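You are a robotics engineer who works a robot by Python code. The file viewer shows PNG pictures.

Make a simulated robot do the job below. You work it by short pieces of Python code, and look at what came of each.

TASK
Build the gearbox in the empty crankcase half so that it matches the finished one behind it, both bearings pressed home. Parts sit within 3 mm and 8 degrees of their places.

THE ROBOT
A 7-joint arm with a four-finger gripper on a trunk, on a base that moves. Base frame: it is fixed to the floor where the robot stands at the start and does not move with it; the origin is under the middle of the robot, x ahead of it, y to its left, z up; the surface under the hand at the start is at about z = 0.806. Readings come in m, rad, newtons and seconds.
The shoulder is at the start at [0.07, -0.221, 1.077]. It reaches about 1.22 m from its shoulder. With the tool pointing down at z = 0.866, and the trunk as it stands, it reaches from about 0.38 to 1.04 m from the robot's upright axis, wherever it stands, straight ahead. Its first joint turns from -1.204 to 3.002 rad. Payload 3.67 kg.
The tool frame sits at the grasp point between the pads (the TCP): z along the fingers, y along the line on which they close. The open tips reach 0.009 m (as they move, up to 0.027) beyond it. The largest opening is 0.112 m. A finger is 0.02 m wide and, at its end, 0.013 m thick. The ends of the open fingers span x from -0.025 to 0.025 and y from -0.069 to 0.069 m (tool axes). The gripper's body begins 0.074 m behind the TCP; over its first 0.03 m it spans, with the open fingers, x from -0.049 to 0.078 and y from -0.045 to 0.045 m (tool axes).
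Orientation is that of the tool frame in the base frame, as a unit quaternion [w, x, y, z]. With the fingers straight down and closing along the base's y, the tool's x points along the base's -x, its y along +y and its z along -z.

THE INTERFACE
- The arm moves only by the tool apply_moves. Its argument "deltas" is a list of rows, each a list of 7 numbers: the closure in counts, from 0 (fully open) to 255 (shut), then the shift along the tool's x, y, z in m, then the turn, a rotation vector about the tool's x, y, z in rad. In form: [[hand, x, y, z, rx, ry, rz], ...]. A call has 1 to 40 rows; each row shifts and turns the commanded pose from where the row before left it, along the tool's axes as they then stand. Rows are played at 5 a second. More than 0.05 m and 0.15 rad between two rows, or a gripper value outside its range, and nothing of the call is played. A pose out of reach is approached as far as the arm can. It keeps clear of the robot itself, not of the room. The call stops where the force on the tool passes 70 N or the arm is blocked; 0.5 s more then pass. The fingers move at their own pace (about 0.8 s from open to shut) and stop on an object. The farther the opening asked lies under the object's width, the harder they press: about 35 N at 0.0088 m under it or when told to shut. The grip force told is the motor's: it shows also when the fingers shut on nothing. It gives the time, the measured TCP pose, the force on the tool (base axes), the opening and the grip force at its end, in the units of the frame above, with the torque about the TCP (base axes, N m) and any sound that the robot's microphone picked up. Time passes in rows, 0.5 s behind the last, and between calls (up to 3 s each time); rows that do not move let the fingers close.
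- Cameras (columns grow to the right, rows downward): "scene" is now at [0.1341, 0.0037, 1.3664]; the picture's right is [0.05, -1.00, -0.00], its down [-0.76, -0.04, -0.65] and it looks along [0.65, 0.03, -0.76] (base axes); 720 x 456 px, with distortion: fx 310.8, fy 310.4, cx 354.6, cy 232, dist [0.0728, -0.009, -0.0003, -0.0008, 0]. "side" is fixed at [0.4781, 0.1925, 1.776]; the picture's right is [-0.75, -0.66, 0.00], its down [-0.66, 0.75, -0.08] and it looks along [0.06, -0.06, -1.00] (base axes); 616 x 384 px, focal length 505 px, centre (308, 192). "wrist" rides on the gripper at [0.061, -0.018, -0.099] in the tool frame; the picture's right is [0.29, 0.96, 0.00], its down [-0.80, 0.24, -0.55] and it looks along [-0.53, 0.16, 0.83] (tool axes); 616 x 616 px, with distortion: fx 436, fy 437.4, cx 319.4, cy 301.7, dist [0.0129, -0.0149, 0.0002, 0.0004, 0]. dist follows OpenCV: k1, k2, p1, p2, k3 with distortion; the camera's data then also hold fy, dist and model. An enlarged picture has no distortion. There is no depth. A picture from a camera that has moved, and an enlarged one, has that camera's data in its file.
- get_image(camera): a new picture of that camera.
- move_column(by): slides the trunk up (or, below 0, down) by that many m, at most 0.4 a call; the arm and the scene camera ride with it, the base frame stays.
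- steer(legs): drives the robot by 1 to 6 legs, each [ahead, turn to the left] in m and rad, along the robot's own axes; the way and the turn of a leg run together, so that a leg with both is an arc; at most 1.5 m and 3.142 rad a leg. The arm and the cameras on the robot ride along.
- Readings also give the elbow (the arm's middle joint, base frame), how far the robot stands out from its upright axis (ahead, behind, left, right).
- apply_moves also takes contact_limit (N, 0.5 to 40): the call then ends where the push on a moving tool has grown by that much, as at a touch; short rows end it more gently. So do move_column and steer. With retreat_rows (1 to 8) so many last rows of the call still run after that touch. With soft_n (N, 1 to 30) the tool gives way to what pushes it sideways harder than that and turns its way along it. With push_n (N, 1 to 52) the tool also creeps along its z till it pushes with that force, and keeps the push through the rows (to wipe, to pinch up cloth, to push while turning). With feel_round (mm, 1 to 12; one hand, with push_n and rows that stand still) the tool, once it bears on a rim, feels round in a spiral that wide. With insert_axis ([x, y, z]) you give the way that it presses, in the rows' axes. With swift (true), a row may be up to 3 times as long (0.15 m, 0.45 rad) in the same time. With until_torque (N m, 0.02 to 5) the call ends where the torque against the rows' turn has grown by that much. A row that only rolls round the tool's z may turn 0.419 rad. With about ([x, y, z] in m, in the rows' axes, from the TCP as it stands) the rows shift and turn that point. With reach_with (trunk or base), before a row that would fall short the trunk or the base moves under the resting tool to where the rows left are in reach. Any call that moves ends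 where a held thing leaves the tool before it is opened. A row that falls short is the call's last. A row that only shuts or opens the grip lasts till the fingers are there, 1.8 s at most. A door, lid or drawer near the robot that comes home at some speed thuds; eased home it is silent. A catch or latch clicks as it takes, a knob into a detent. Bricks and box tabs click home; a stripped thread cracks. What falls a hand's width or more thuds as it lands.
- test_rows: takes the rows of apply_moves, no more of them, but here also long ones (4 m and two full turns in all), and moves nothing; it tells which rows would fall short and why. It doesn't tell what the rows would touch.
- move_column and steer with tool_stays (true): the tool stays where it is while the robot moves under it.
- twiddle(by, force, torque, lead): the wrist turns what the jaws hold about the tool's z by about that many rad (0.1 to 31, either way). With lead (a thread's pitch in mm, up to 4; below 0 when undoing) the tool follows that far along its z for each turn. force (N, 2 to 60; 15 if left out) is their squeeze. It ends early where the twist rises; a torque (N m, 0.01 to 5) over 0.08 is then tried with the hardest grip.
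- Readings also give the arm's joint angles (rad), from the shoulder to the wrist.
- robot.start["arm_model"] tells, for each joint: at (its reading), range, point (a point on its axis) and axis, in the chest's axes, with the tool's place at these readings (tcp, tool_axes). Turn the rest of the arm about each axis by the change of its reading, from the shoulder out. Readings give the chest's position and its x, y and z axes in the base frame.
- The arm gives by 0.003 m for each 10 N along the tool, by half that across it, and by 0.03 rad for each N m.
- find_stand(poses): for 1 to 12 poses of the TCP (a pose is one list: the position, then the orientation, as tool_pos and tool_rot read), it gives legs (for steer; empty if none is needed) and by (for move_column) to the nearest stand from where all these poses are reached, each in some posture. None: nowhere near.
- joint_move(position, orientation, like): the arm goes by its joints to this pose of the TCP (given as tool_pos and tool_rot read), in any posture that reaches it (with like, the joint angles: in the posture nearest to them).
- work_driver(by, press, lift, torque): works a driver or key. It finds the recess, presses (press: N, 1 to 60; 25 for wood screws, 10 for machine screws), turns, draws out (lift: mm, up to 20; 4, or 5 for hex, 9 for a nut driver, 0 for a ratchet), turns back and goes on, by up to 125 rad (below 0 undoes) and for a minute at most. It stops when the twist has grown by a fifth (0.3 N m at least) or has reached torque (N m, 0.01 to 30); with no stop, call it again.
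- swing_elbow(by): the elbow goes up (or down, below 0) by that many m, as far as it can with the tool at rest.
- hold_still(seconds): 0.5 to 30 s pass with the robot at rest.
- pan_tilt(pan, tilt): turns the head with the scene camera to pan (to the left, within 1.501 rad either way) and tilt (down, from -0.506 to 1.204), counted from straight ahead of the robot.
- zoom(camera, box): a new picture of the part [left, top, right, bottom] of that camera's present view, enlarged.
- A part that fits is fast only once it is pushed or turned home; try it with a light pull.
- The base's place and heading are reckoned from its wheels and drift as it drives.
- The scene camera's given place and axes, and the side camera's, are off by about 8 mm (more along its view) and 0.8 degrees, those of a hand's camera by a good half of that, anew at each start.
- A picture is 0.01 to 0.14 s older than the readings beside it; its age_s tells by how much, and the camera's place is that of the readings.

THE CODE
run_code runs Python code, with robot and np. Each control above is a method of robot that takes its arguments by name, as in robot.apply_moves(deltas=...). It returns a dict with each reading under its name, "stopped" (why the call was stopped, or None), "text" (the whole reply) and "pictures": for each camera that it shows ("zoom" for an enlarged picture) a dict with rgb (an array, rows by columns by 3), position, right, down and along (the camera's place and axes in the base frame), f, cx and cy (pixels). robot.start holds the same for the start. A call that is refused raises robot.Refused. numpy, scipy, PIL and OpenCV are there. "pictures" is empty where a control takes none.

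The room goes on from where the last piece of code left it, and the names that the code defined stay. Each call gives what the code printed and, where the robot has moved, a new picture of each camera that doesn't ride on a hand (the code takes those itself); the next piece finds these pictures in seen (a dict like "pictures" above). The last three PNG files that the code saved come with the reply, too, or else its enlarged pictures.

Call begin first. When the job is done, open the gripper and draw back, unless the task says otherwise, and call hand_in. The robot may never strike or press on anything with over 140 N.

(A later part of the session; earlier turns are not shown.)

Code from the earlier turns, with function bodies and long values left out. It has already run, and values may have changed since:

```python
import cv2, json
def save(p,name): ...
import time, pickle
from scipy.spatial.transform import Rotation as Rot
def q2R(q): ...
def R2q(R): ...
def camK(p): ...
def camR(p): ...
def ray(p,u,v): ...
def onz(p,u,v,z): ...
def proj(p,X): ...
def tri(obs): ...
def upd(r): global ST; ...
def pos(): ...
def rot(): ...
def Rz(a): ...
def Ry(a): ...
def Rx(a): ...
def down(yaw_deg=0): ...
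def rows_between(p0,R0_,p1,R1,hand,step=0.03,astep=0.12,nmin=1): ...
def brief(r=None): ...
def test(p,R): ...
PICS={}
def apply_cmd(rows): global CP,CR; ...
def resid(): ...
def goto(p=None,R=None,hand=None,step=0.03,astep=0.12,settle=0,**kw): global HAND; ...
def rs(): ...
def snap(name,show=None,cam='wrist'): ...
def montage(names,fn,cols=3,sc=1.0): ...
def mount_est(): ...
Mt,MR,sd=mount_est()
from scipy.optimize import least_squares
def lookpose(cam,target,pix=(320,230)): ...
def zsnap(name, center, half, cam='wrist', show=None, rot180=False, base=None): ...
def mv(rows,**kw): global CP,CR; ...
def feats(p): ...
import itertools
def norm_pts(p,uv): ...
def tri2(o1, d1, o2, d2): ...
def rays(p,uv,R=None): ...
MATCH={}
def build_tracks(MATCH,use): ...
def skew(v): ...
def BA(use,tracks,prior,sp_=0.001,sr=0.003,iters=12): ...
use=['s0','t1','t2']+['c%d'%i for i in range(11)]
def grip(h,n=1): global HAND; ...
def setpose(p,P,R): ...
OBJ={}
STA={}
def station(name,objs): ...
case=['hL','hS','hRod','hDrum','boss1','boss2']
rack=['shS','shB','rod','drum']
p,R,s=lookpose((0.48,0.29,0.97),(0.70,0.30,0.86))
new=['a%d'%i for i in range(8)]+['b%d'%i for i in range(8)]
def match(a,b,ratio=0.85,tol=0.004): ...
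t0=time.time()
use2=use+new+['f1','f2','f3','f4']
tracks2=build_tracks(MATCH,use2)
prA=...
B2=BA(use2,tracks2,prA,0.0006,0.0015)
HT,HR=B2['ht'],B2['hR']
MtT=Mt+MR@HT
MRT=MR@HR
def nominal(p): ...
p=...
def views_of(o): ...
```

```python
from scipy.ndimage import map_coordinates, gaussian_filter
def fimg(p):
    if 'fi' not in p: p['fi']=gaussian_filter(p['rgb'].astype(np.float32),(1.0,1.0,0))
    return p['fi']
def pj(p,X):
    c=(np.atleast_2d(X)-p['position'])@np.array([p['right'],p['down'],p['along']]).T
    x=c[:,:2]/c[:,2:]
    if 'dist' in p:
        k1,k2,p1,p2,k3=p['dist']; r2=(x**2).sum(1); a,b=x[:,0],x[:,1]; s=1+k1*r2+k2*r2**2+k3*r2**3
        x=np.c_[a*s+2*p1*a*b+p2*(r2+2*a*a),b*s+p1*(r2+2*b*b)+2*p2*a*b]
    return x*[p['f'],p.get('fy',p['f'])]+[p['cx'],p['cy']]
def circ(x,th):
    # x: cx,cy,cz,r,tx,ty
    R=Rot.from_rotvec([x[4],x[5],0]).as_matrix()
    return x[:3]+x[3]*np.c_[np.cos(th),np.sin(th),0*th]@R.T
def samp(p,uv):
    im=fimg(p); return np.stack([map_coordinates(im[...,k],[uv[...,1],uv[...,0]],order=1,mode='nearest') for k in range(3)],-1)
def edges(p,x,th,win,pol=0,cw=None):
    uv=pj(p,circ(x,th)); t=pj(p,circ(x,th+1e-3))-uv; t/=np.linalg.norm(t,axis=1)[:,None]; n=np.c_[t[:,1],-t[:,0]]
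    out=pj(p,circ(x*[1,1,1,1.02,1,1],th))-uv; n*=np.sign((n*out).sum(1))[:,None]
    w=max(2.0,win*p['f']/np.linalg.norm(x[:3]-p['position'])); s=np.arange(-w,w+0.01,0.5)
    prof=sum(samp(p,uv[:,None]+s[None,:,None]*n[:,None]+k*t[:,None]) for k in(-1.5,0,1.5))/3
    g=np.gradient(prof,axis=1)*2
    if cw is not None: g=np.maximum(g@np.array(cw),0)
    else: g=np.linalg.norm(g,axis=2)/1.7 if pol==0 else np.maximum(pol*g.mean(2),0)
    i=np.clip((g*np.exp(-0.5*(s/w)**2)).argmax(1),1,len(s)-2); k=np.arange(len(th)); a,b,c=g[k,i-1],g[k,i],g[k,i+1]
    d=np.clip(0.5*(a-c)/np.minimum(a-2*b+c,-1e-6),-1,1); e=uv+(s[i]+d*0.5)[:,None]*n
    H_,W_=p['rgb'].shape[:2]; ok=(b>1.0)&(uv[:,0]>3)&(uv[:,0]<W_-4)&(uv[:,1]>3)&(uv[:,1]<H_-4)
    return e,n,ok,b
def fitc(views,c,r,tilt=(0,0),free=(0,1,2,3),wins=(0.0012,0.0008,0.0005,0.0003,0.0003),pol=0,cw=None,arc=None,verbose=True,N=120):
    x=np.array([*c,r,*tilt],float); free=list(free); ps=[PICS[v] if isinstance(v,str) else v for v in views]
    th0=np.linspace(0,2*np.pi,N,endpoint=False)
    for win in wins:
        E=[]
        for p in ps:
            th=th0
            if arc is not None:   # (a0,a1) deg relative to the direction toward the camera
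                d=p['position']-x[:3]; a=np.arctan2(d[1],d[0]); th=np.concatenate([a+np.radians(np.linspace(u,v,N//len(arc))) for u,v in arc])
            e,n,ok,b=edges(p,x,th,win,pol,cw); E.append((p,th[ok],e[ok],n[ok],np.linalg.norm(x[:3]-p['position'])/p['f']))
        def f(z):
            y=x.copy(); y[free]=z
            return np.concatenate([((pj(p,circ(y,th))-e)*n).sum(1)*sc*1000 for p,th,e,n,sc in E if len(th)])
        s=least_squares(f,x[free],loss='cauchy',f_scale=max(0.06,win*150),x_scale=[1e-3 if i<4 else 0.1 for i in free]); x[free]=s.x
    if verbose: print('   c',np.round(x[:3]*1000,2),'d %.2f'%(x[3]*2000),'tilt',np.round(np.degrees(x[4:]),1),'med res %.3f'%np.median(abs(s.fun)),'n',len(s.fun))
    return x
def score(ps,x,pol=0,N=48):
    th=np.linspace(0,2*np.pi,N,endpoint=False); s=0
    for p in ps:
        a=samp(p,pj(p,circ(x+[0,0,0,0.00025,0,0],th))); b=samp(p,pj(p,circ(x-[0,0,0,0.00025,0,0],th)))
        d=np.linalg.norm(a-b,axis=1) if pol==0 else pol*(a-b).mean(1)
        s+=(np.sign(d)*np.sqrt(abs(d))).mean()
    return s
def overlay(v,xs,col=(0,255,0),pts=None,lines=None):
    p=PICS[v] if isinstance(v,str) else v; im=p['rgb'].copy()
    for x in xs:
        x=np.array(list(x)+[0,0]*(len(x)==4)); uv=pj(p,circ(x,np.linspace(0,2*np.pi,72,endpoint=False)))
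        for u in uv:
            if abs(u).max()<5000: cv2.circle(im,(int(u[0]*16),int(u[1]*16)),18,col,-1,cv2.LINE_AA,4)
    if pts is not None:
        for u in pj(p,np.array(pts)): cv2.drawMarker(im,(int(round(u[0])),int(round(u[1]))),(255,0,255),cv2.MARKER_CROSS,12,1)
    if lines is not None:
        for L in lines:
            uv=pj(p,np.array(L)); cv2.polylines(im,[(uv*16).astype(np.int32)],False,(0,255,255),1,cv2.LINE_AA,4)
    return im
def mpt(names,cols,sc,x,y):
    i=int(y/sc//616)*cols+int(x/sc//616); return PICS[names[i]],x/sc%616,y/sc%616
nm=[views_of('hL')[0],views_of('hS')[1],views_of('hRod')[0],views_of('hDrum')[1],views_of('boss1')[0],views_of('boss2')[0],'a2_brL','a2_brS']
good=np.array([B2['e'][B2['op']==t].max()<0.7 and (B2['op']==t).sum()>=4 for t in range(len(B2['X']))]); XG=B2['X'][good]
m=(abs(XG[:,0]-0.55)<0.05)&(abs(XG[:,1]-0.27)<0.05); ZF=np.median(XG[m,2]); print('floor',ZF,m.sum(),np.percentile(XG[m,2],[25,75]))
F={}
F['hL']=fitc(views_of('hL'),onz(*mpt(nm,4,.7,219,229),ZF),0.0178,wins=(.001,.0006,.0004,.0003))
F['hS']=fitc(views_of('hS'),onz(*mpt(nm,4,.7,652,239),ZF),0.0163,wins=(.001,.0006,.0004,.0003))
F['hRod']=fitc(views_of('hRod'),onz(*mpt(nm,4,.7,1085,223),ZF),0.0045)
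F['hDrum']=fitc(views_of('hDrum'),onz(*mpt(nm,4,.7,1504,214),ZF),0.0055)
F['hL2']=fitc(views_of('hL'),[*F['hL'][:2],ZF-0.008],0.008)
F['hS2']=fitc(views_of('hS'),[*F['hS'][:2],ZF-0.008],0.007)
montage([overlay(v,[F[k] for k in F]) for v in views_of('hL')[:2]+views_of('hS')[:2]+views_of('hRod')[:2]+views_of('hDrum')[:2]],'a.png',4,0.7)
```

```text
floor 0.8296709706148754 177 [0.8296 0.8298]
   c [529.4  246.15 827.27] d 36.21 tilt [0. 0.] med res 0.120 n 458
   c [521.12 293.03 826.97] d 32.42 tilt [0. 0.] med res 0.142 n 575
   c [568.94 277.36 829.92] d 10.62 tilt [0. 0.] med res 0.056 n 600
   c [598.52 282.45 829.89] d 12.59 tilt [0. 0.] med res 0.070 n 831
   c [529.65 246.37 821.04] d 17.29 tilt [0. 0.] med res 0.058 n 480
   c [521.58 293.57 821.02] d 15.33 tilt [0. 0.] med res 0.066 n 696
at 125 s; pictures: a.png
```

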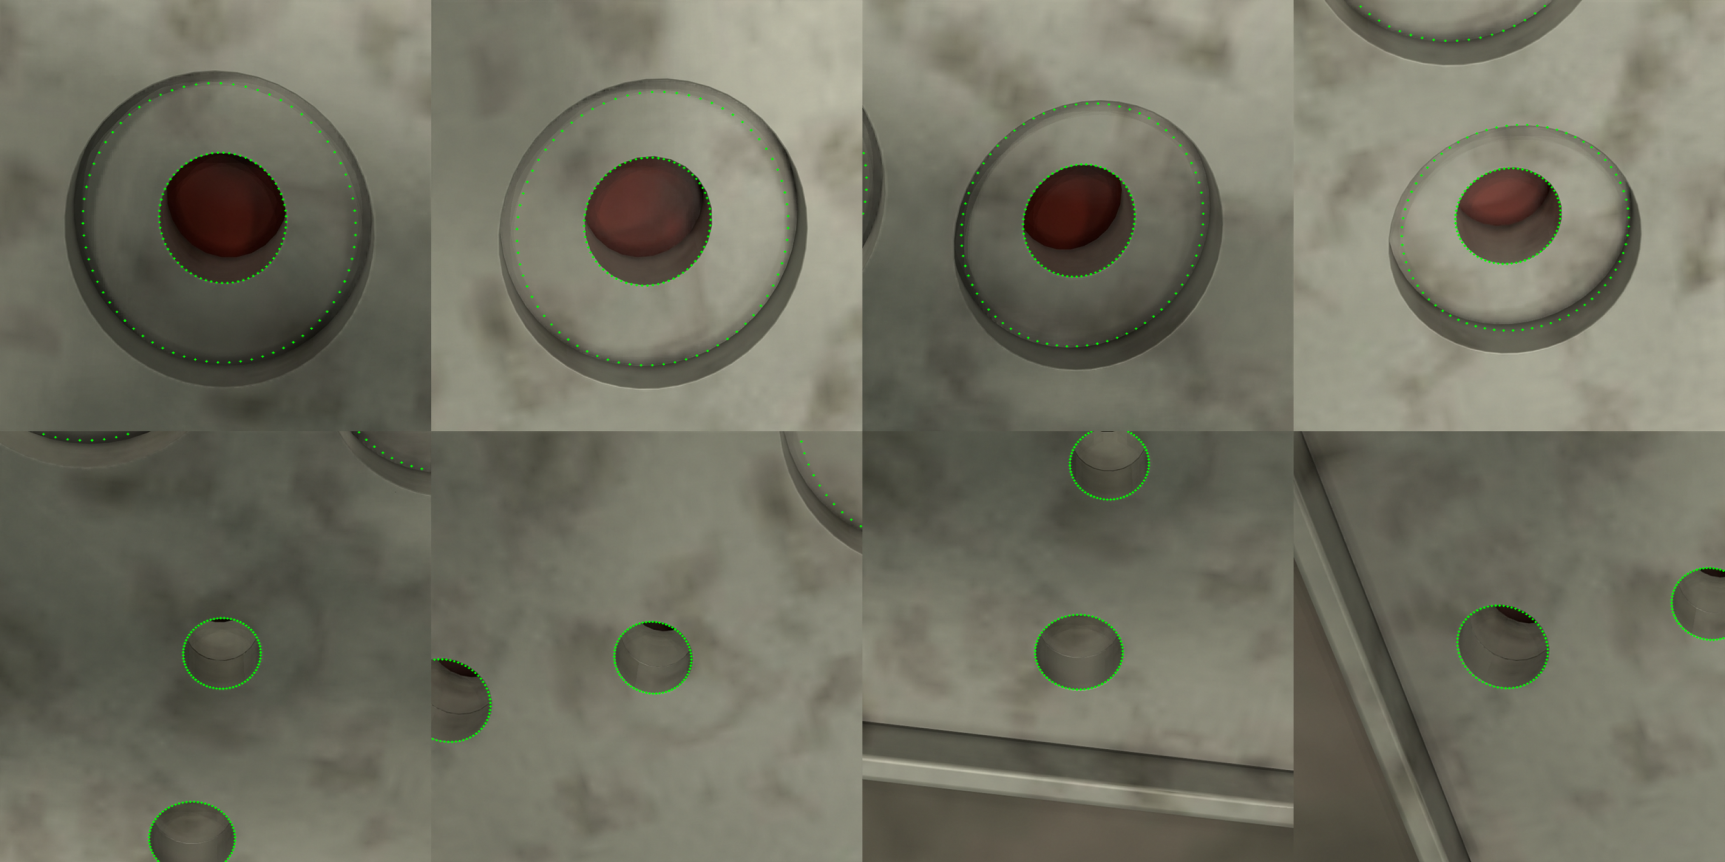

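```python
F['hL']=fitc(views_of('hL'),[*F['hL2'][:2],0.8299],0.0197,wins=(.0006,.0004,.0003))
F['hS']=fitc(views_of('hS'),[*F['hS2'][:2],0.8299],0.0182,wins=(.0006,.0004,.0003))
def search(views,c,rs_,dxy=0.002,dz=0.004,pol=0,st=0.0005):
    ps=[PICS[v] if isinstance(v,str) else v for v in views]; th=np.linspace(0,2*np.pi,32,endpoint=False)
    g=np.arange(-dxy,dxy+1e-9,st); gz=np.arange(-dz,dz+1e-9,st*2)
    G=np.stack(np.meshgrid(g,g,gz,indexing='ij'),-1).reshape(-1,3)+c
    best=[]
    for r in rs_:
        s=0
        for p in ps:
            U=np.c_[np.cos(th),np.sin(th),0*th]
            def sm(rr):
                uv=np.clip(np.round(pj(p,(G[:,None]+U[None]*rr).reshape(-1,3))).astype(int),0,615); return fimg(p)[uv[:,1],uv[:,0]]
            a,b=sm(r+st*0.7),sm(r-st*0.7); d=np.linalg.norm(a-b,axis=1) if pol==0 else pol*(a-b).mean(1)
            s=s+(np.sign(d)*np.sqrt(abs(d))).reshape(len(G),-1).mean(1)
        i=s.argmax(); best.append((s[i]/len(ps),r,G[i]))
    return best
for k in['boss1','boss2']:
    b=search(views_of(k),OBJ[k]+[0,0,0.005],np.arange(0.007,0.0095,0.0005)); s,r,c=max(b,key=lambda t:t[0]); print(k,s,r,c)
    F[k]=fitc(views_of(k),c,r,wins=(.0005,.0003,.0003)); F[k+'i']=fitc(views_of(k),F[k][:3],0.0053,wins=(.0006,.0003,.0003))
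for k in['brL','brS']:
    b=search(views_of(k),OBJ[k]+[0,0,0.0],np.arange(0.0125,0.016,0.0005),dxy=0.004,dz=0.006,pol=1); s,r,c=max(b,key=lambda t:t[0]); print(k,s,r,c)
    F[k]=fitc(views_of(k),c,r,wins=(.0005,.0003,.0003),pol=1)
montage([overlay(v,[F[k] for k in F]) for v in views_of('boss1')[:2]+views_of('boss2')[:2]+views_of('brL')[:2]+views_of('brS')[:2]],'a.png',4,0.7)
montage([views_of(k)[0] for k in['B1','B2','B3','B4','S1','S2','S3','S4']],'b.png',4,0.7)
```

```text
c [529.65 246.36 829.91] d 40.63 tilt [0. 0.] med res 0.053 n 480
   c [521.6  293.56 829.88] d 35.71 tilt [0. 0.] med res 0.064 n 619
boss1 7.5171223 0.008999999999999998 [0.6269 0.2106 0.8416]
   c [627.2  210.27 840.76] d 18.17 tilt [0. 0.] med res 0.057 n 708
   c [627.2  210.28 839.72] d 10.57 tilt [0. 0.] med res 0.071 n 718
boss2 9.361542 0.008999999999999998 [0.4661 0.3323 0.8417]
   c [466.19 332.58 841.41] d 18.11 tilt [0. 0.] med res 0.028 n 360
   c [466.19 332.58 840.39] d 10.52 tilt [0. 0.] med res 0.027 n 359
brL 2.1589227 0.0125 [0.6793 0.1225 0.816 ]
   c [679.31 122.42 816.33] d 25.02 tilt [0. 0.] med res 0.200 n 277
brS 8.107878 0.015000000000000003 [0.6921 0.0307 0.816 ]
   c [691.89  30.71 816.43] d 29.73 tilt [0. 0.] med res 0.098 n 959
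at 125 s; pictures: a.png, b.png
```

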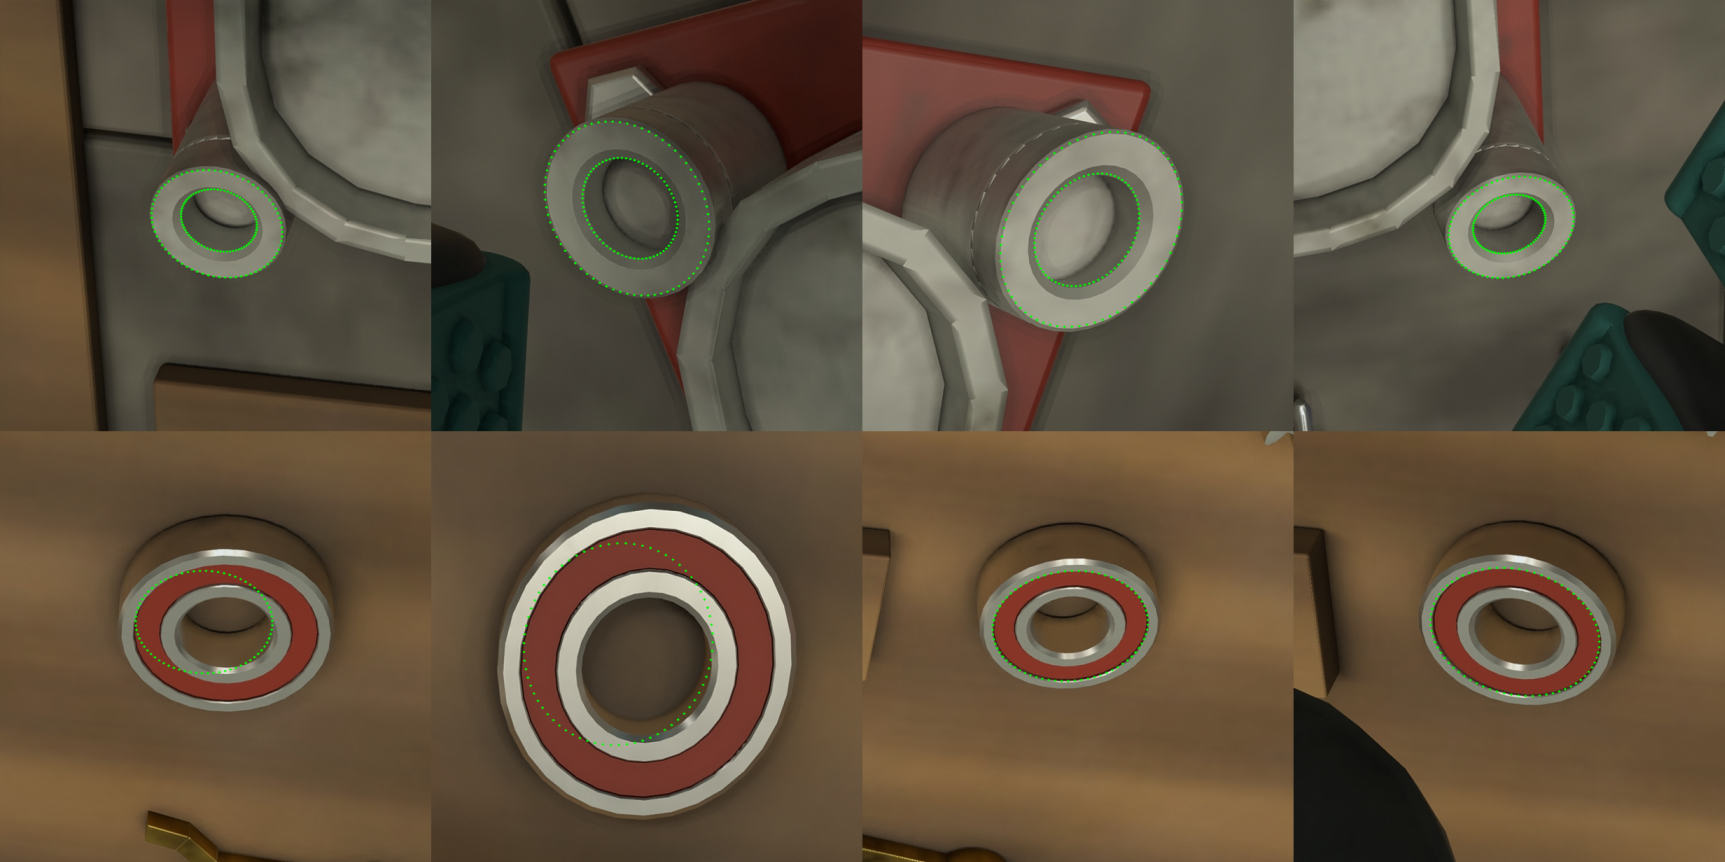

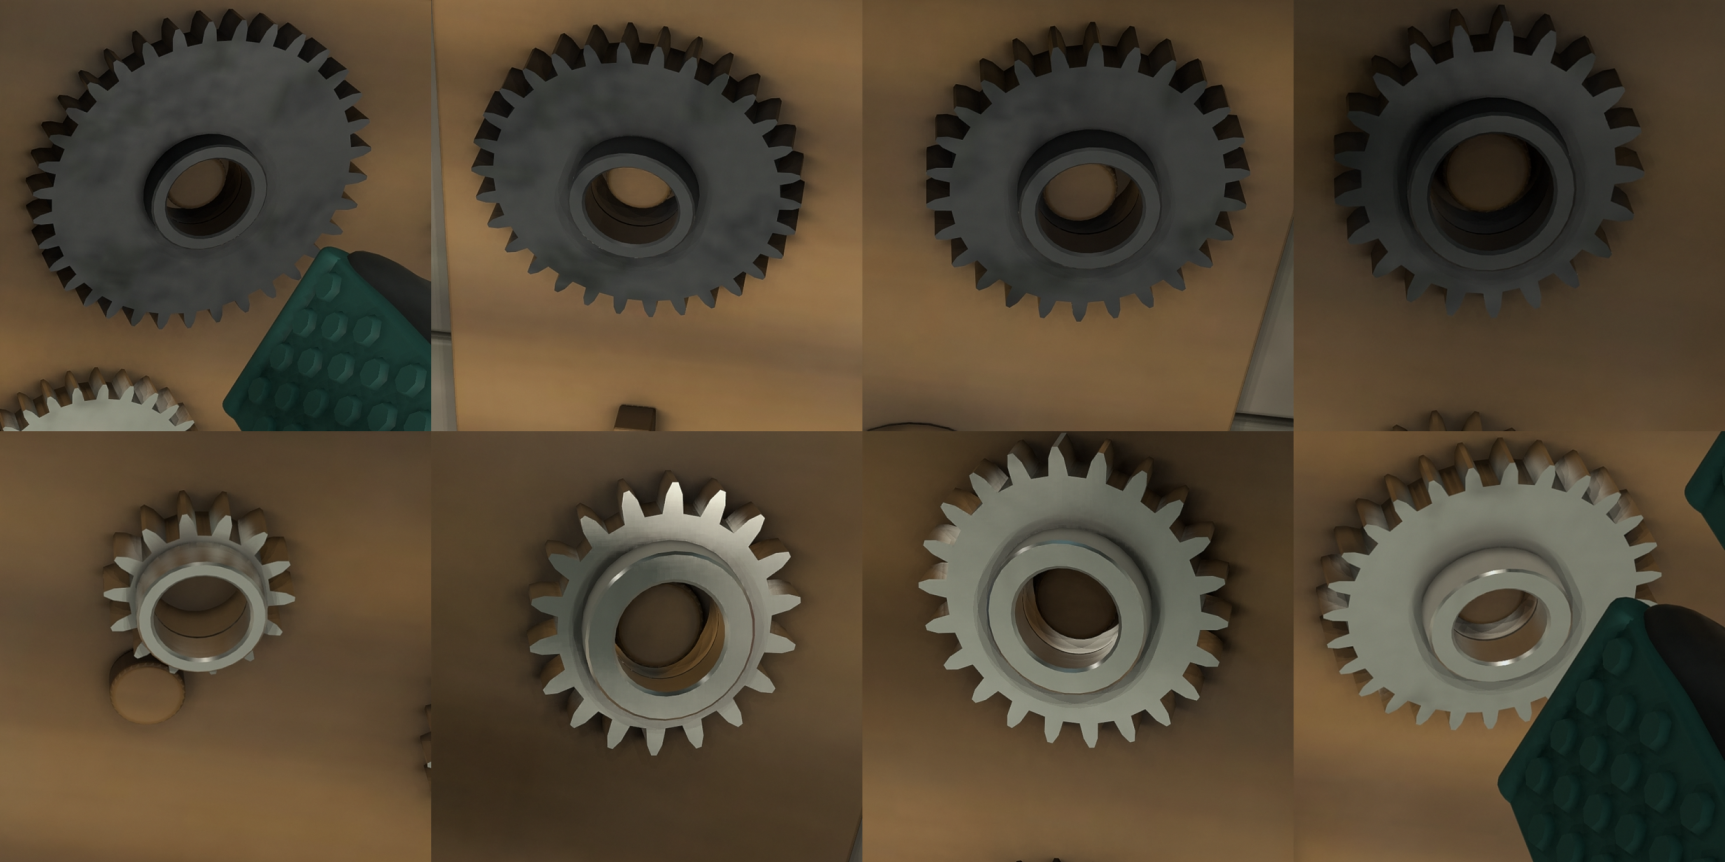

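```python
b=search(views_of('brL'),OBJ['brL']+[0.002,0,-0.002],np.arange(0.016,0.018,0.0005),dxy=0.004,dz=0.003,pol=1); s,r,c=max(b,key=lambda t:t[0]); print(s,r,c)
F['brL']=fitc(views_of('brL'),c,r,wins=(.0005,.0003,.0003),pol=1)
for k in['brL','brS']:
    F[k+'i']=fitc(views_of(k),F[k][:3],0.0115 if k=='brL' else 0.0100,wins=(.001,.0005,.0003),pol=-1)
gn=['B1','B2','B3','B4','S1','S2','S3','S4']
cl=dict(B1=(209,196),B2=(635,205),B3=(1091,208),B4=(1492,192),S1=(202,616),S2=(669,635),S3=(1066,619),S4=(1502,626))
for k in gn:
    c0=onz(*mpt([views_of(k)[0] for k in gn],4,.7,*cl[k]),0.820)
    b=search(views_of(k),c0,np.arange(0.007,0.0105,0.0005),dxy=0.003,dz=0.005,pol=1); s,r,c=max(b,key=lambda t:t[0]); print(k,round(s,2),r,c,len(views_of(k)))
    F[k]=fitc(views_of(k),c,r,wins=(.0005,.0003,.0003),pol=1)
montage([overlay(views_of(k)[0],[F[k],F[k]*[1,1,1,0,1,1]+[0,0,0,0.0125,0,0]]) for k in gn],'a.png',4,0.7)
montage([overlay(views_of(k)[-1],[F[k],F[k]*[1,1,1,0,1,1]+[0,0,0,0.0125,0,0]]) for k in gn],'b.png',4,0.7)
```

```text
7.1965804 0.017 [0.6808 0.127  0.816 ]
   c [680.64 126.75 816.43] d 33.93 tilt [0. 0.] med res 0.129 n 600
   c [680.72 126.97 816.39] d 23.81 tilt [0. 0.] med res 0.121 n 589
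   c [691.89  30.74 816.41] d 21.03 tilt [0. 0.] med res 0.106 n 960
B1 5.24 0.008999999999999998 [0.5342 0.0421 0.82  ] 4
   c [534.15  42.07 820.69] d 18.34 tilt [0. 0.] med res 0.121 n 480
B2 4.37 0.008999999999999998 [ 0.6391 -0.0985  0.82  ] 5
   c [639.14 -98.43 819.91] d 17.92 tilt [0. 0.] med res 0.103 n 554
B3 3.68 0.008999999999999998 [0.5982 0.1328 0.82  ] 4
   c [597.98 132.7  820.21] d 17.88 tilt [0. 0.] med res 0.124 n 356
B4 5.15 0.008999999999999998 [ 0.5469 -0.0347  0.82  ] 3
   c [547.01 -34.74 820.75] d 18.50 tilt [0. 0.] med res 0.063 n 360
S1 8.54 0.008 [ 0.6032 -0.0202  0.82  ] 4
   c [603.39 -20.22 820.66] d 16.49 tilt [0. 0.] med res 0.053 n 473
S2 5.72 0.008 [0.5201 0.1197 0.82  ] 2
   c [520.08 119.28 820.35] d 15.79 tilt [0. 0.] med res 0.095 n 232
S3 8.01 0.008 [ 0.5602 -0.1111  0.821 ] 3
   c [ 560.24 -111.61  820.66] d 16.26 tilt [0. 0.] med res 0.081 n 325
S4 7.13 0.008 [0.6129 0.0555 0.82  ] 5
   c [613.06  55.55 819.88] d 15.84 tilt [0. 0.] med res 0.115 n 574
at 125 s; pictures: a.png, b.png
```

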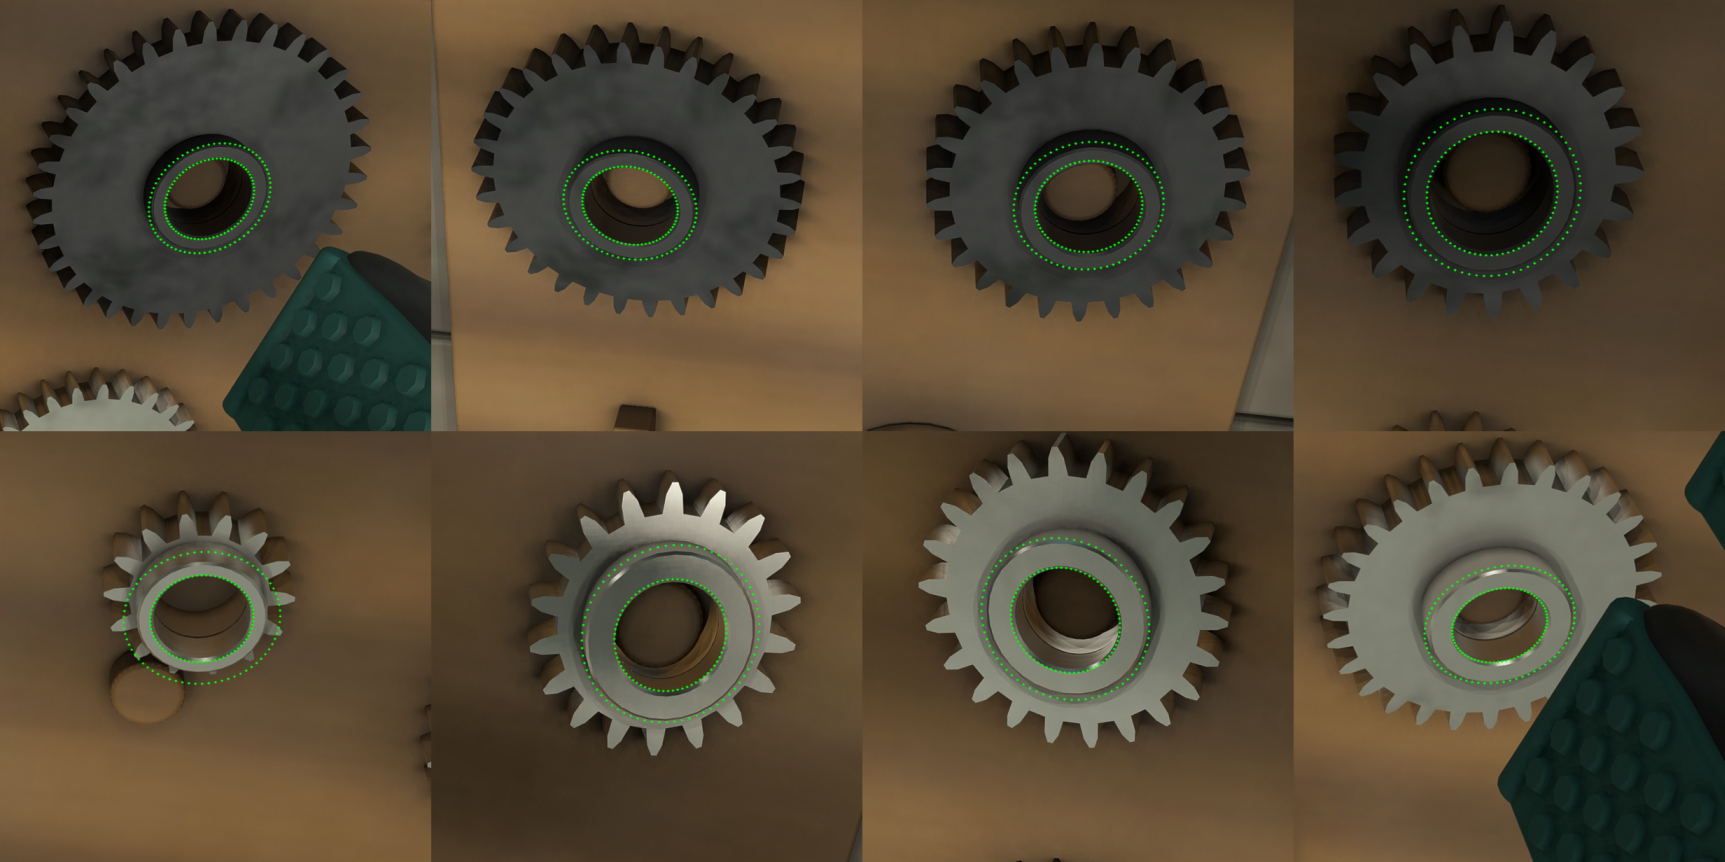

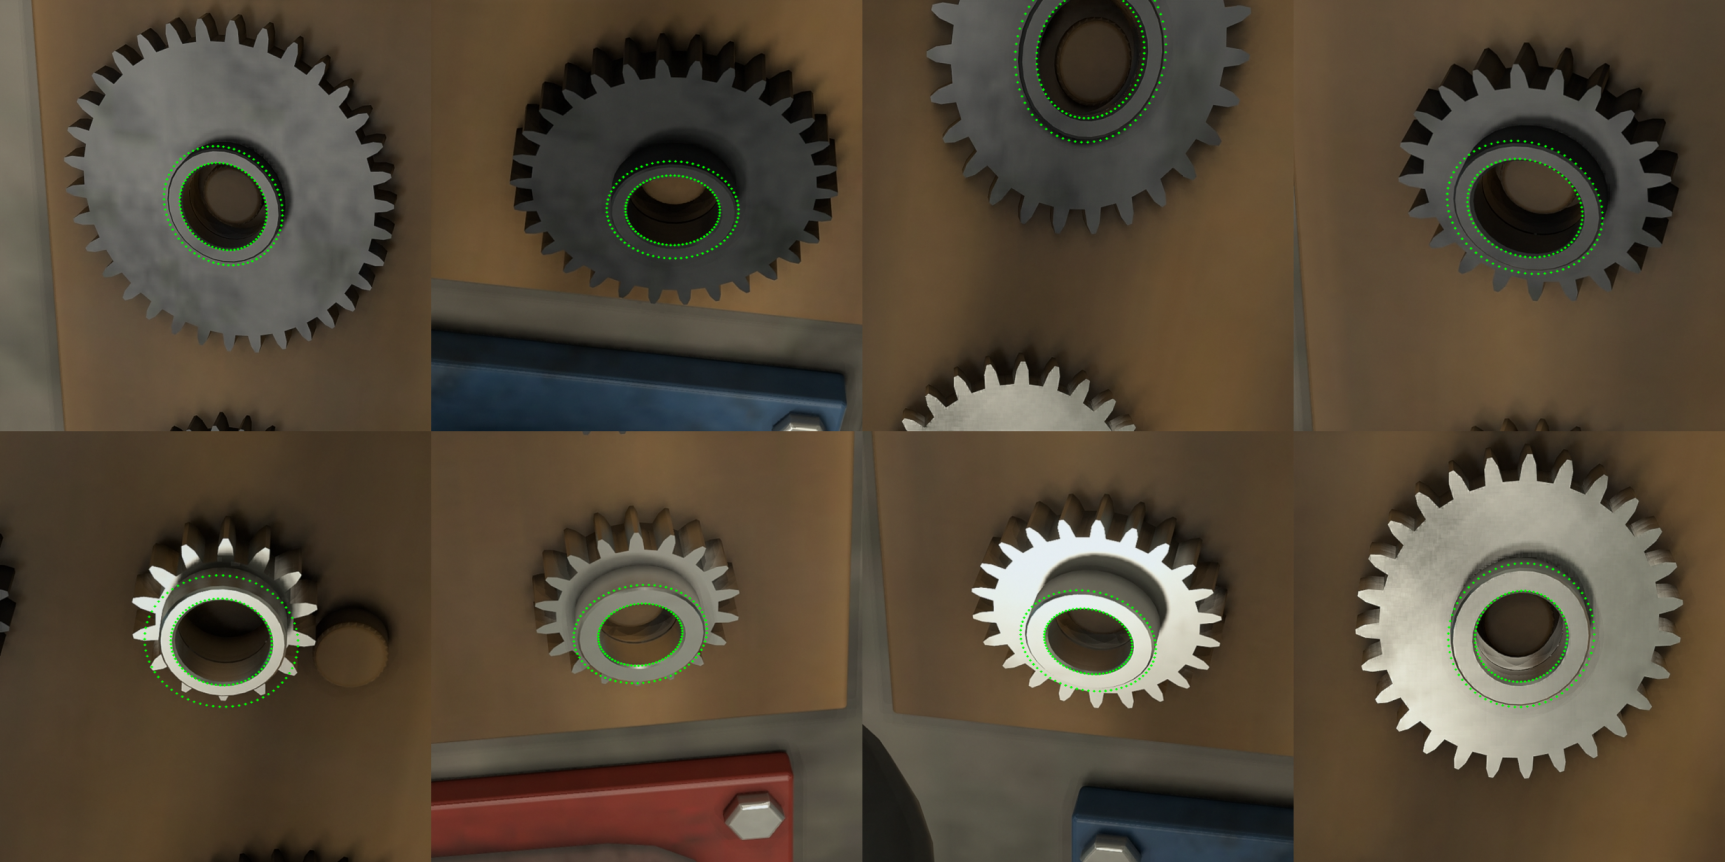

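```python
def ring_prof(p,c,r,z,N=720):
    th=np.linspace(0,2*np.pi,N,endpoint=False); uv=pj(p,np.c_[c[0]+r*np.cos(th),c[1]+r*np.sin(th),0*th+z])
    return th,samp(p,uv),(uv.min(1)>0)&(uv.max(1)<615)
NT=dict(S1=13,B1=35,S2=17,B2=31,S3=22,B3=26,S4=27,B4=21)
for k in gn:
    out=[]
    for v in views_of(k):
        th,a,ok=ring_prof(PICS[v],F[k],NT[k]/1000+0.0003,0.8146); s=(a[:,2]+1)/(a[:,0]+1); s=(s-s[ok].mean())*ok
        ff=np.fft.rfft(s); n=8+abs(ff[8:50]).argmax(); out.append((int(n),round(float(np.degrees(-np.angle(ff[NT[k]])/NT[k])),1)))
    print(k,out)
def ortho(v,c,z,half=0.04,n=616):
    p=PICS[v] if isinstance(v,str) else v; g=np.linspace(half,-half,n); X,Y=np.meshgrid(g,g,indexing='ij')
    uv=pj(p,np.c_[X.ravel()+c[0],Y.ravel()+c[1],np.full(X.size,z)]).astype(np.float32).reshape(n,n,2)
    return cv2.remap(p['rgb'],uv[...,0],uv[...,1],cv2.INTER_LINEAR)
nm=['a3_wash1','a4_wash1','a5_wash1','a3_dow2','a3_wash2','a4_wash2','a5_wash2','a2_dow1']
cw=[-1,0.7,0.3]
c=tri([mpt(nm,4,.7,*q) for q in[(194,209),(666,227),(1051,164)]]); print(c)
F['wash1']=fitc(nm[:3],c,0.013,tilt=(0.25,0),free=range(6),wins=(.002,.001,.0005,.0003,.0003),cw=cw)
F['wash1i']=fitc(nm[:3],F['wash1'][:3],0.0085,tilt=F['wash1'][4:],free=range(6),wins=(.001,.0005,.0003,.0003),cw=-np.array(cw))
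c=tri([mpt(nm,4,.7,*q) for q in[(212,660),(684,646),(1042,614)]]); print(c)
F['wash2']=fitc(nm[4:7],c,0.013,tilt=(0,0.3),free=range(6),wins=(.002,.001,.0005,.0003,.0003),cw=cw)
F['wash2i']=fitc(nm[4:7],F['wash2'][:3],0.0085,tilt=F['wash2'][4:],free=range(6),wins=(.001,.0005,.0003,.0003),cw=-np.array(cw))
for k,q in(('dow2',(1489,228)),('dow1',(1508,661))):
    b=search(views_of(k),onz(*mpt(nm,4,.7,*q),0.8245),np.arange(0.0035,0.0055,0.0005),dxy=0.003,dz=0.006,pol=-1); s,r,c=max(b,key=lambda t:t[0]); print(k,s,r,c)
    F[k]=fitc(views_of(k),c,r,wins=(.0005,.0003,.0003),pol=-1)
nm2=['a2_fork1','a5_fork1','a3_fork2','a4_fork2','a5_fork2']
for k,q in(('fork1',(342,257)),('fork2',(1155,238))):
    vs=[v for v in nm2 if k in v]
    b=search(vs,onz(*mpt(nm2,4,.7,*q),0.8205),np.arange(0.0075,0.009,0.0005),dxy=0.003,dz=0.006,pol=-1); s,r,c=max(b,key=lambda t:t[0]); print(k,s,r,c)
    F[k]=fitc(vs,c,r,wins=(.0005,.0003,.0003),pol=-1)
montage([overlay(v,[F[k] for k in F if k[:3] in('was','dow','for')]) for v in nm+nm2[:4]],'a.png',4,0.6)
montage([ortho('a2_fork1',F['fork1'][:2]+[0,-0.02],0.8105),ortho('a3_fork2',F['fork2'][:2]+[0,-0.02],0.8105),ortho('a4_fork2',F['fork2'][:2]+[0,-0.02],0.8105)],'b.png',3)
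```

```text
B1 [(34, 0.4), (34, -2.3), (34, 0.8), (34, -4.7)]
B2 [(31, -2.7), (30, 5.2), (30, 5.7), (30, -3.6), (30, -4.8)]
B3 [(26, 3.3), (8, 1.9), (26, 3.3), (26, 3.5)]
B4 [(21, 5.1), (21, 5.4), (21, 5.3)]
S1 [(14, -0.7), (14, -2.5), (14, -1.1), (14, 13.8)]
S2 [(18, 9.2), (18, -7.1)]
S3 [(22, 1.5), (22, 1.9), (22, 1.4)]
S4 [(27, -0.2), (27, -0.2), (27, -1.0), (27, -0.4), (27, -0.3)]
[ 0.7869 -0.0423  0.81  ]
   c [786.6  -42.39 810.79] d 27.87 tilt [14.6 -6.3] med res 0.079 n 360
   c [786.62 -42.41 810.74] d 17.76 tilt [19.7 -1.8] med res 0.076 n 360
[ 0.7369 -0.0837  0.8109]
   c [736.94 -83.42 811.61] d 28.03 tilt [-1.6 18.4] med res 0.069 n 360
   c [736.92 -83.43 811.62] d 17.60 tilt [-1.7 22.6] med res 0.056 n 360
dow2 5.865895 0.004 [ 0.7395 -0.0327  0.8255]
   c [739.53 -32.48 825.72] d 8.15 tilt [0. 0.] med res 0.054 n 476
dow1 5.438566 0.004 [0.779  0.1031 0.8255]
   c [779.37 103.45 825.24] d 8.21 tilt [0. 0.] med res 0.052 n 240
fork1 3.4344163 0.0085 [0.7508 0.1812 0.8195]
   c [750.83 181.18 819.66] d 17.77 tilt [0. 0.] med res 0.086 n 199
fork2 4.8407493 0.0085 [0.7806 0.0424 0.8205]
   c [780.48  42.53 820.65] d 17.12 tilt [0. 0.] med res 0.099 n 359
at 125 s; pictures: a.png, b.png
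```

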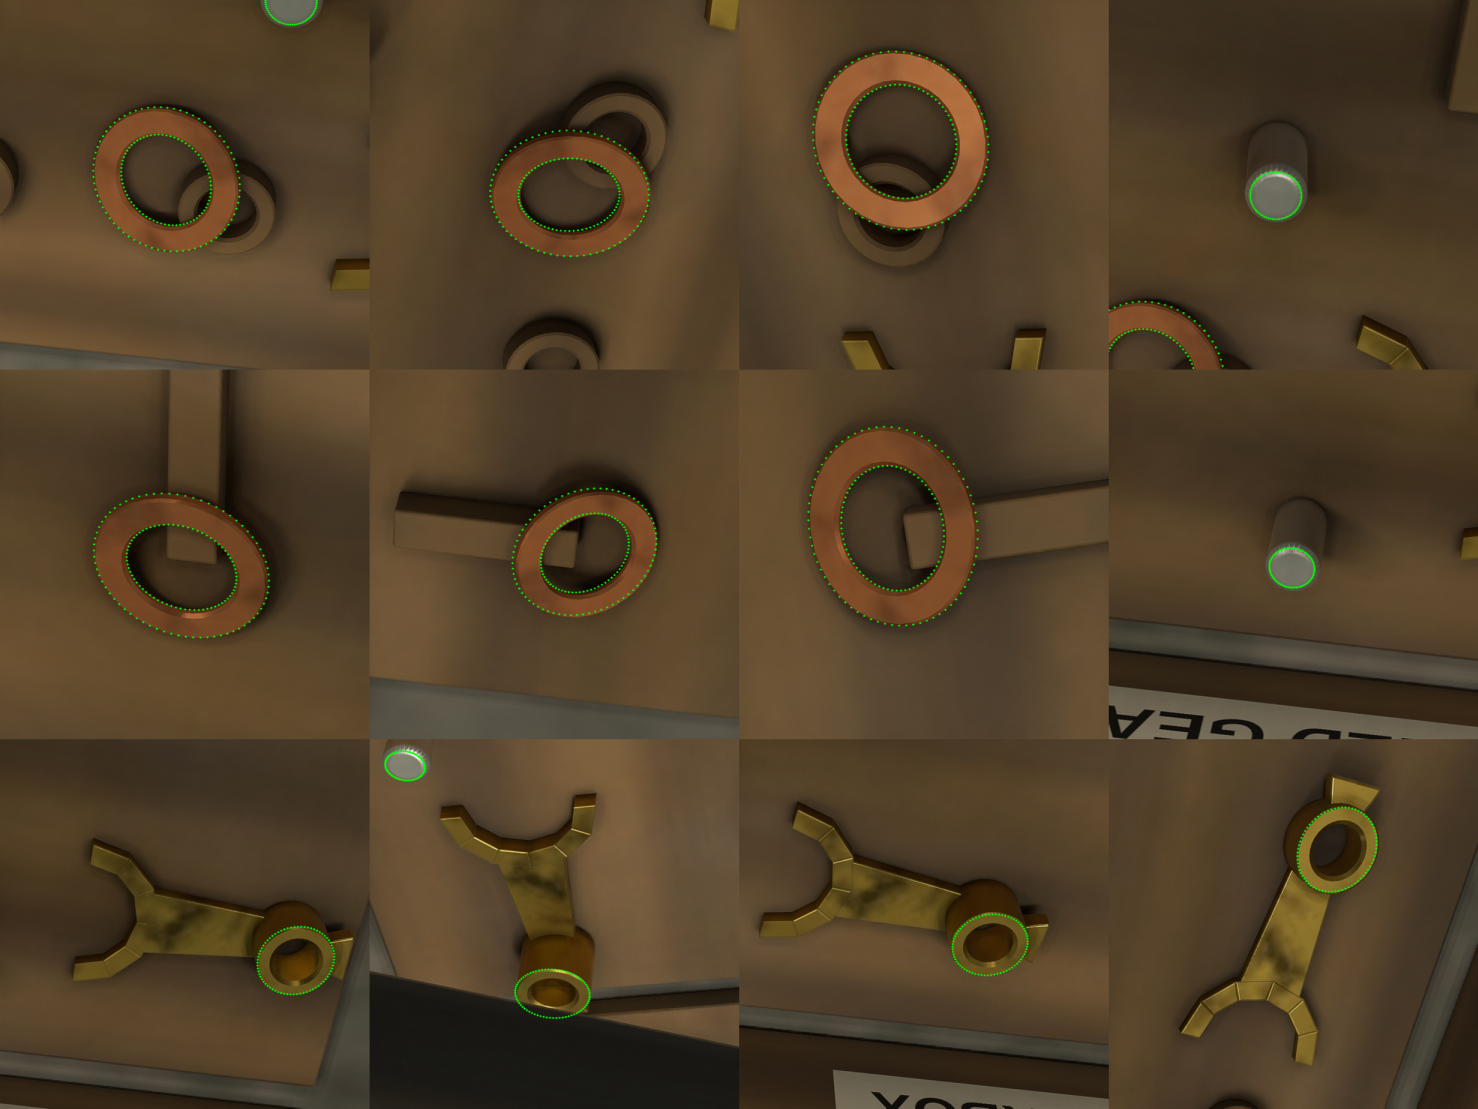

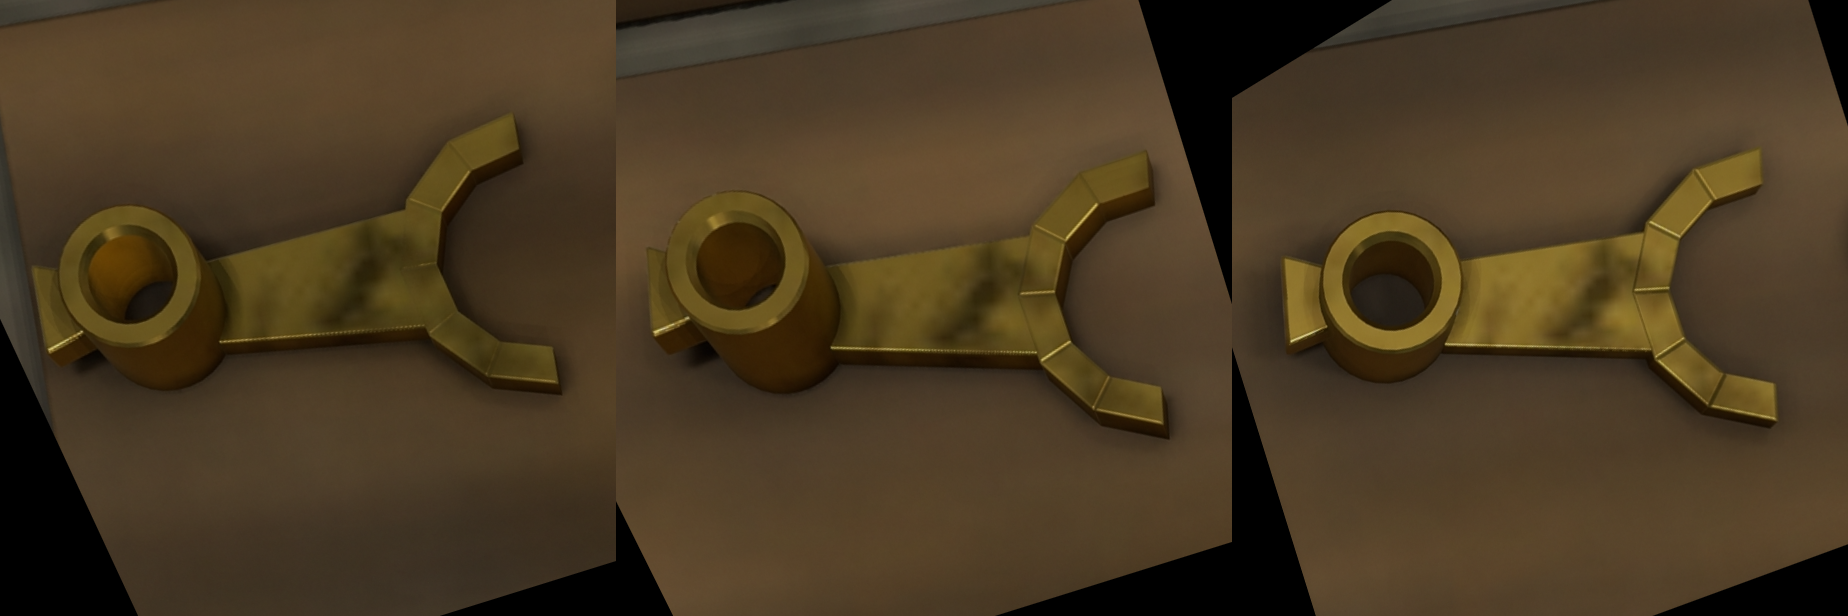

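```python
for k,rr in(('shS',(0.0045,0.007)),('shB',(0.0055,0.008)),('rod',(0.0025,0.0045)),('drum',(0.0035,0.0055))):
    vs=views_of(k)
    print(k,vs)
nmr=['b4_shS','b6_shS','b4_shB','b5_shB','b4_rod','b5_rod','b4_drum','b6_drum']
montage([overlay(v,[],pts=[OBJ[v[3:]]+[0,0,0.005]]) for v in nmr],'a.png',4,0.7)
```

```text
shS ['b4_shS', 'b6_shS', 'b7_shS']
shB ['b4_shB', 'b5_shB', 'b6_shB', 'b7_shB']
rod ['b4_rod', 'b5_rod', 'b6_rod', 'b7_rod']
drum ['b4_drum', 'b5_drum', 'b6_drum', 'b7_drum']
at 125 s; pictures: a.png
```

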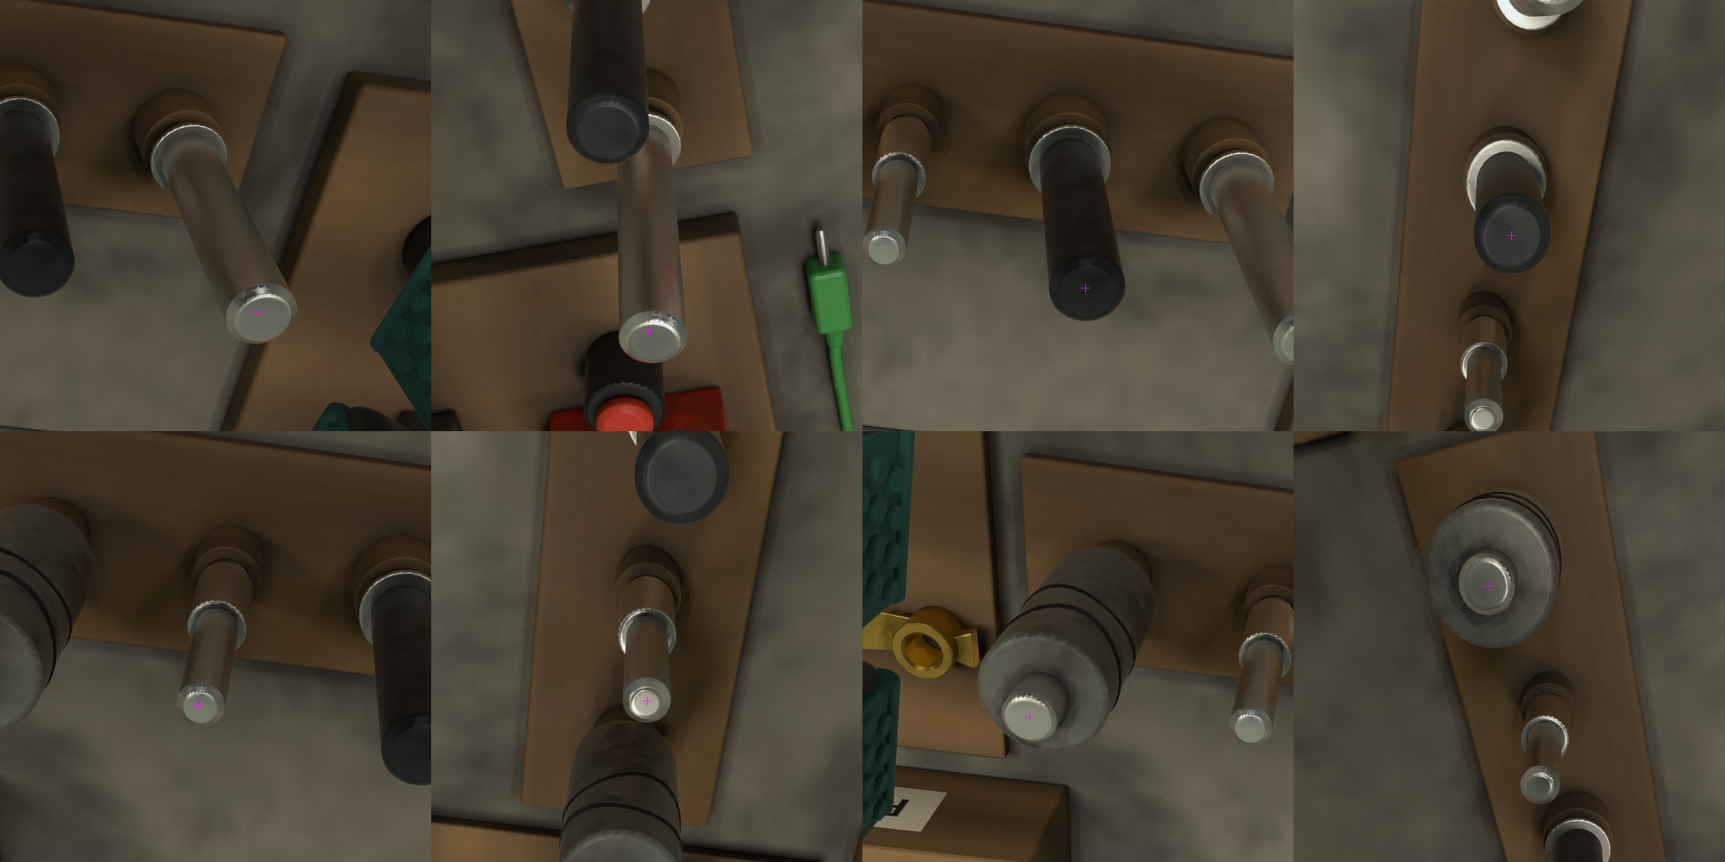

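```python
def sil(p,x,ss,side):
    R=Rot.from_rotvec([x[4],x[5],0]).as_matrix(); a=R[:,2]; d=p['position']-x[:3]; d=d-a*(d@a); L=np.linalg.norm(d); d/=L; e=np.cross(a,d)
    ca=x[3]/L; off=x[3]*(ca*d+side*np.sqrt(1-ca*ca)*e)
    return x[:3]+ss[:,None]*a+off,off
def fitcyl(views,c,r,s0,s1,tilt=(0,0),free=(0,1,3,4,5),wins=(0.0012,0.0008,0.0005,0.0003),verbose=True,sides=(1,-1)):
    x=np.array([*c,r,*tilt],float); free=list(free); ps=[PICS[v] if isinstance(v,str) else v for v in views]; ss0=np.linspace(s0,s1,40)
    for win in wins:
        E=[]
        for p in ps:
            for side in sides:
                X,off=sil(p,x,ss0,side); uv=pj(p,X); t=uv[-1]-uv[0]; t/=np.linalg.norm(t); n=np.array([t[1],-t[0]])
                w=max(2,win*p['f']/np.linalg.norm(X.mean(0)-p['position'])); s=np.arange(-w,w+.01,.5)
                prof=sum(samp(p,uv[:,None]+s[None,:,None]*n+k*t) for k in(-3,-1.5,0,1.5,3))/5; g=np.linalg.norm(np.gradient(prof,axis=1),axis=2)
                i=np.clip((g*np.exp(-0.5*(s/w)**2)).argmax(1),1,len(s)-2); k=np.arange(len(ss0)); a,b,c_=g[k,i-1],g[k,i],g[k,i+1]
                d=np.clip(0.5*(a-c_)/np.minimum(a-2*b+c_,-1e-6),-1,1); e=uv+(s[i]+d*.5)[:,None]*n
                H_,W_=p['rgb'].shape[:2]; ok=(b>0.7)&(uv[:,0]>3)&(uv[:,0]<W_-4)&(uv[:,1]>3)&(uv[:,1]<H_-4)
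                if ok.sum()>3: E.append((p,ss0[ok],side,e[ok],n,np.linalg.norm(X.mean(0)-p['position'])/p['f']))
        def f(z):
            y=x.copy(); y[free]=z
            return np.concatenate([((pj(p,sil(p,y,ss,side)[0])-e)@n)*sc*1000 for p,ss,side,e,n,sc in E])
        s=least_squares(f,x[free],loss='cauchy',f_scale=max(0.06,win*150),x_scale=[1e-3 if i<4 else 0.1 for i in free]); x[free]=s.x
    if verbose: print('   cyl',np.round(x[:3]*1000,2),'d %.2f'%(x[3]*2000),'tilt',np.round(np.degrees(x[4:]),2),'med res %.3f'%np.median(abs(s.fun)),'n',len(s.fun))
    return x
def cyl_lines(v,x,s0,s1):
    p=PICS[v] if isinstance(v,str) else v
    return [sil(p,x,np.array([s0,s1]),sd)[0] for sd in(1,-1)]
cl=dict(shS=[(264,318),(653,342)],shB=[(1087,292),(1512,236)],rod=[(200,708),(647,703)],drum=[(1028,720),(1485,586)])
for j,(k,r,rc,s0,s1) in enumerate((('shS',0.0052,0.007,-0.06,-0.005),('shB',0.006,0.008,-0.055,-0.005),('rod',0.0032,0.005,-0.03,-0.005),('drum',0.0045,0.015,-0.06,-0.018))):
    c=tri([mpt(nmr,4,.7,*q) for q in cl[k]]); print(k,c)
    F[k]=fitc(views_of(k)[:-1],c,r,wins=(.0005,.0003,.0003))
    F[k+'c']=fitcyl(views_of(k),F[k][:3],rc,s0,s1)
def along(x,s,r): return np.r_[x[:3]+Rot.from_rotvec([x[4],x[5],0]).as_matrix()[:,2]*s,r,x[4:]]
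ims=[]
for k,r in(('shS',0.01),('shB',0.011),('rod',0.007),('drum',0.015)):
    ims.append(overlay('b7_'+k,[F[k]],lines=cyl_lines('b7_'+k,F[k+'c'],-0.09,0),pts=[along(F[k+'c'],-s,0)[:3] for s in np.arange(0,0.101,0.01)]))
montage(ims,'a.png',2)
```

```text
shS [0.6909 0.3715 0.9135]
   c [690.99 371.19 914.27] d 10.96 tilt [0. 0.] med res 0.039 n 240
   cyl [690.89 371.22 914.27] d 14.93 tilt [-0.08  0.08] med res 0.037 n 238
shB [0.6992 0.3238 0.9035]
   c [699.08 323.78 904.31] d 12.30 tilt [0. 0.] med res 0.107 n 302
   cyl [699.23 324.   904.31] d 16.86 tilt [-0.05  0.11] med res 0.035 n 320
rod [0.707  0.2785 0.8957]
   c [706.63 278.65 896.2 ] d 6.71 tilt [0. 0.] med res 0.068 n 358
   cyl [706.51 278.59 896.2 ] d 9.92 tilt [ 0.08 -0.94] med res 0.051 n 309
drum [0.7149 0.2315 0.9041]
   c [714.74 231.67 904.44] d 9.22 tilt [0. 0.] med res 0.125 n 354
   cyl [714.83 231.32 904.44] d 29.89 tilt [0.17 0.31] med res 0.102 n 320
at 125 s; pictures: a.png
```

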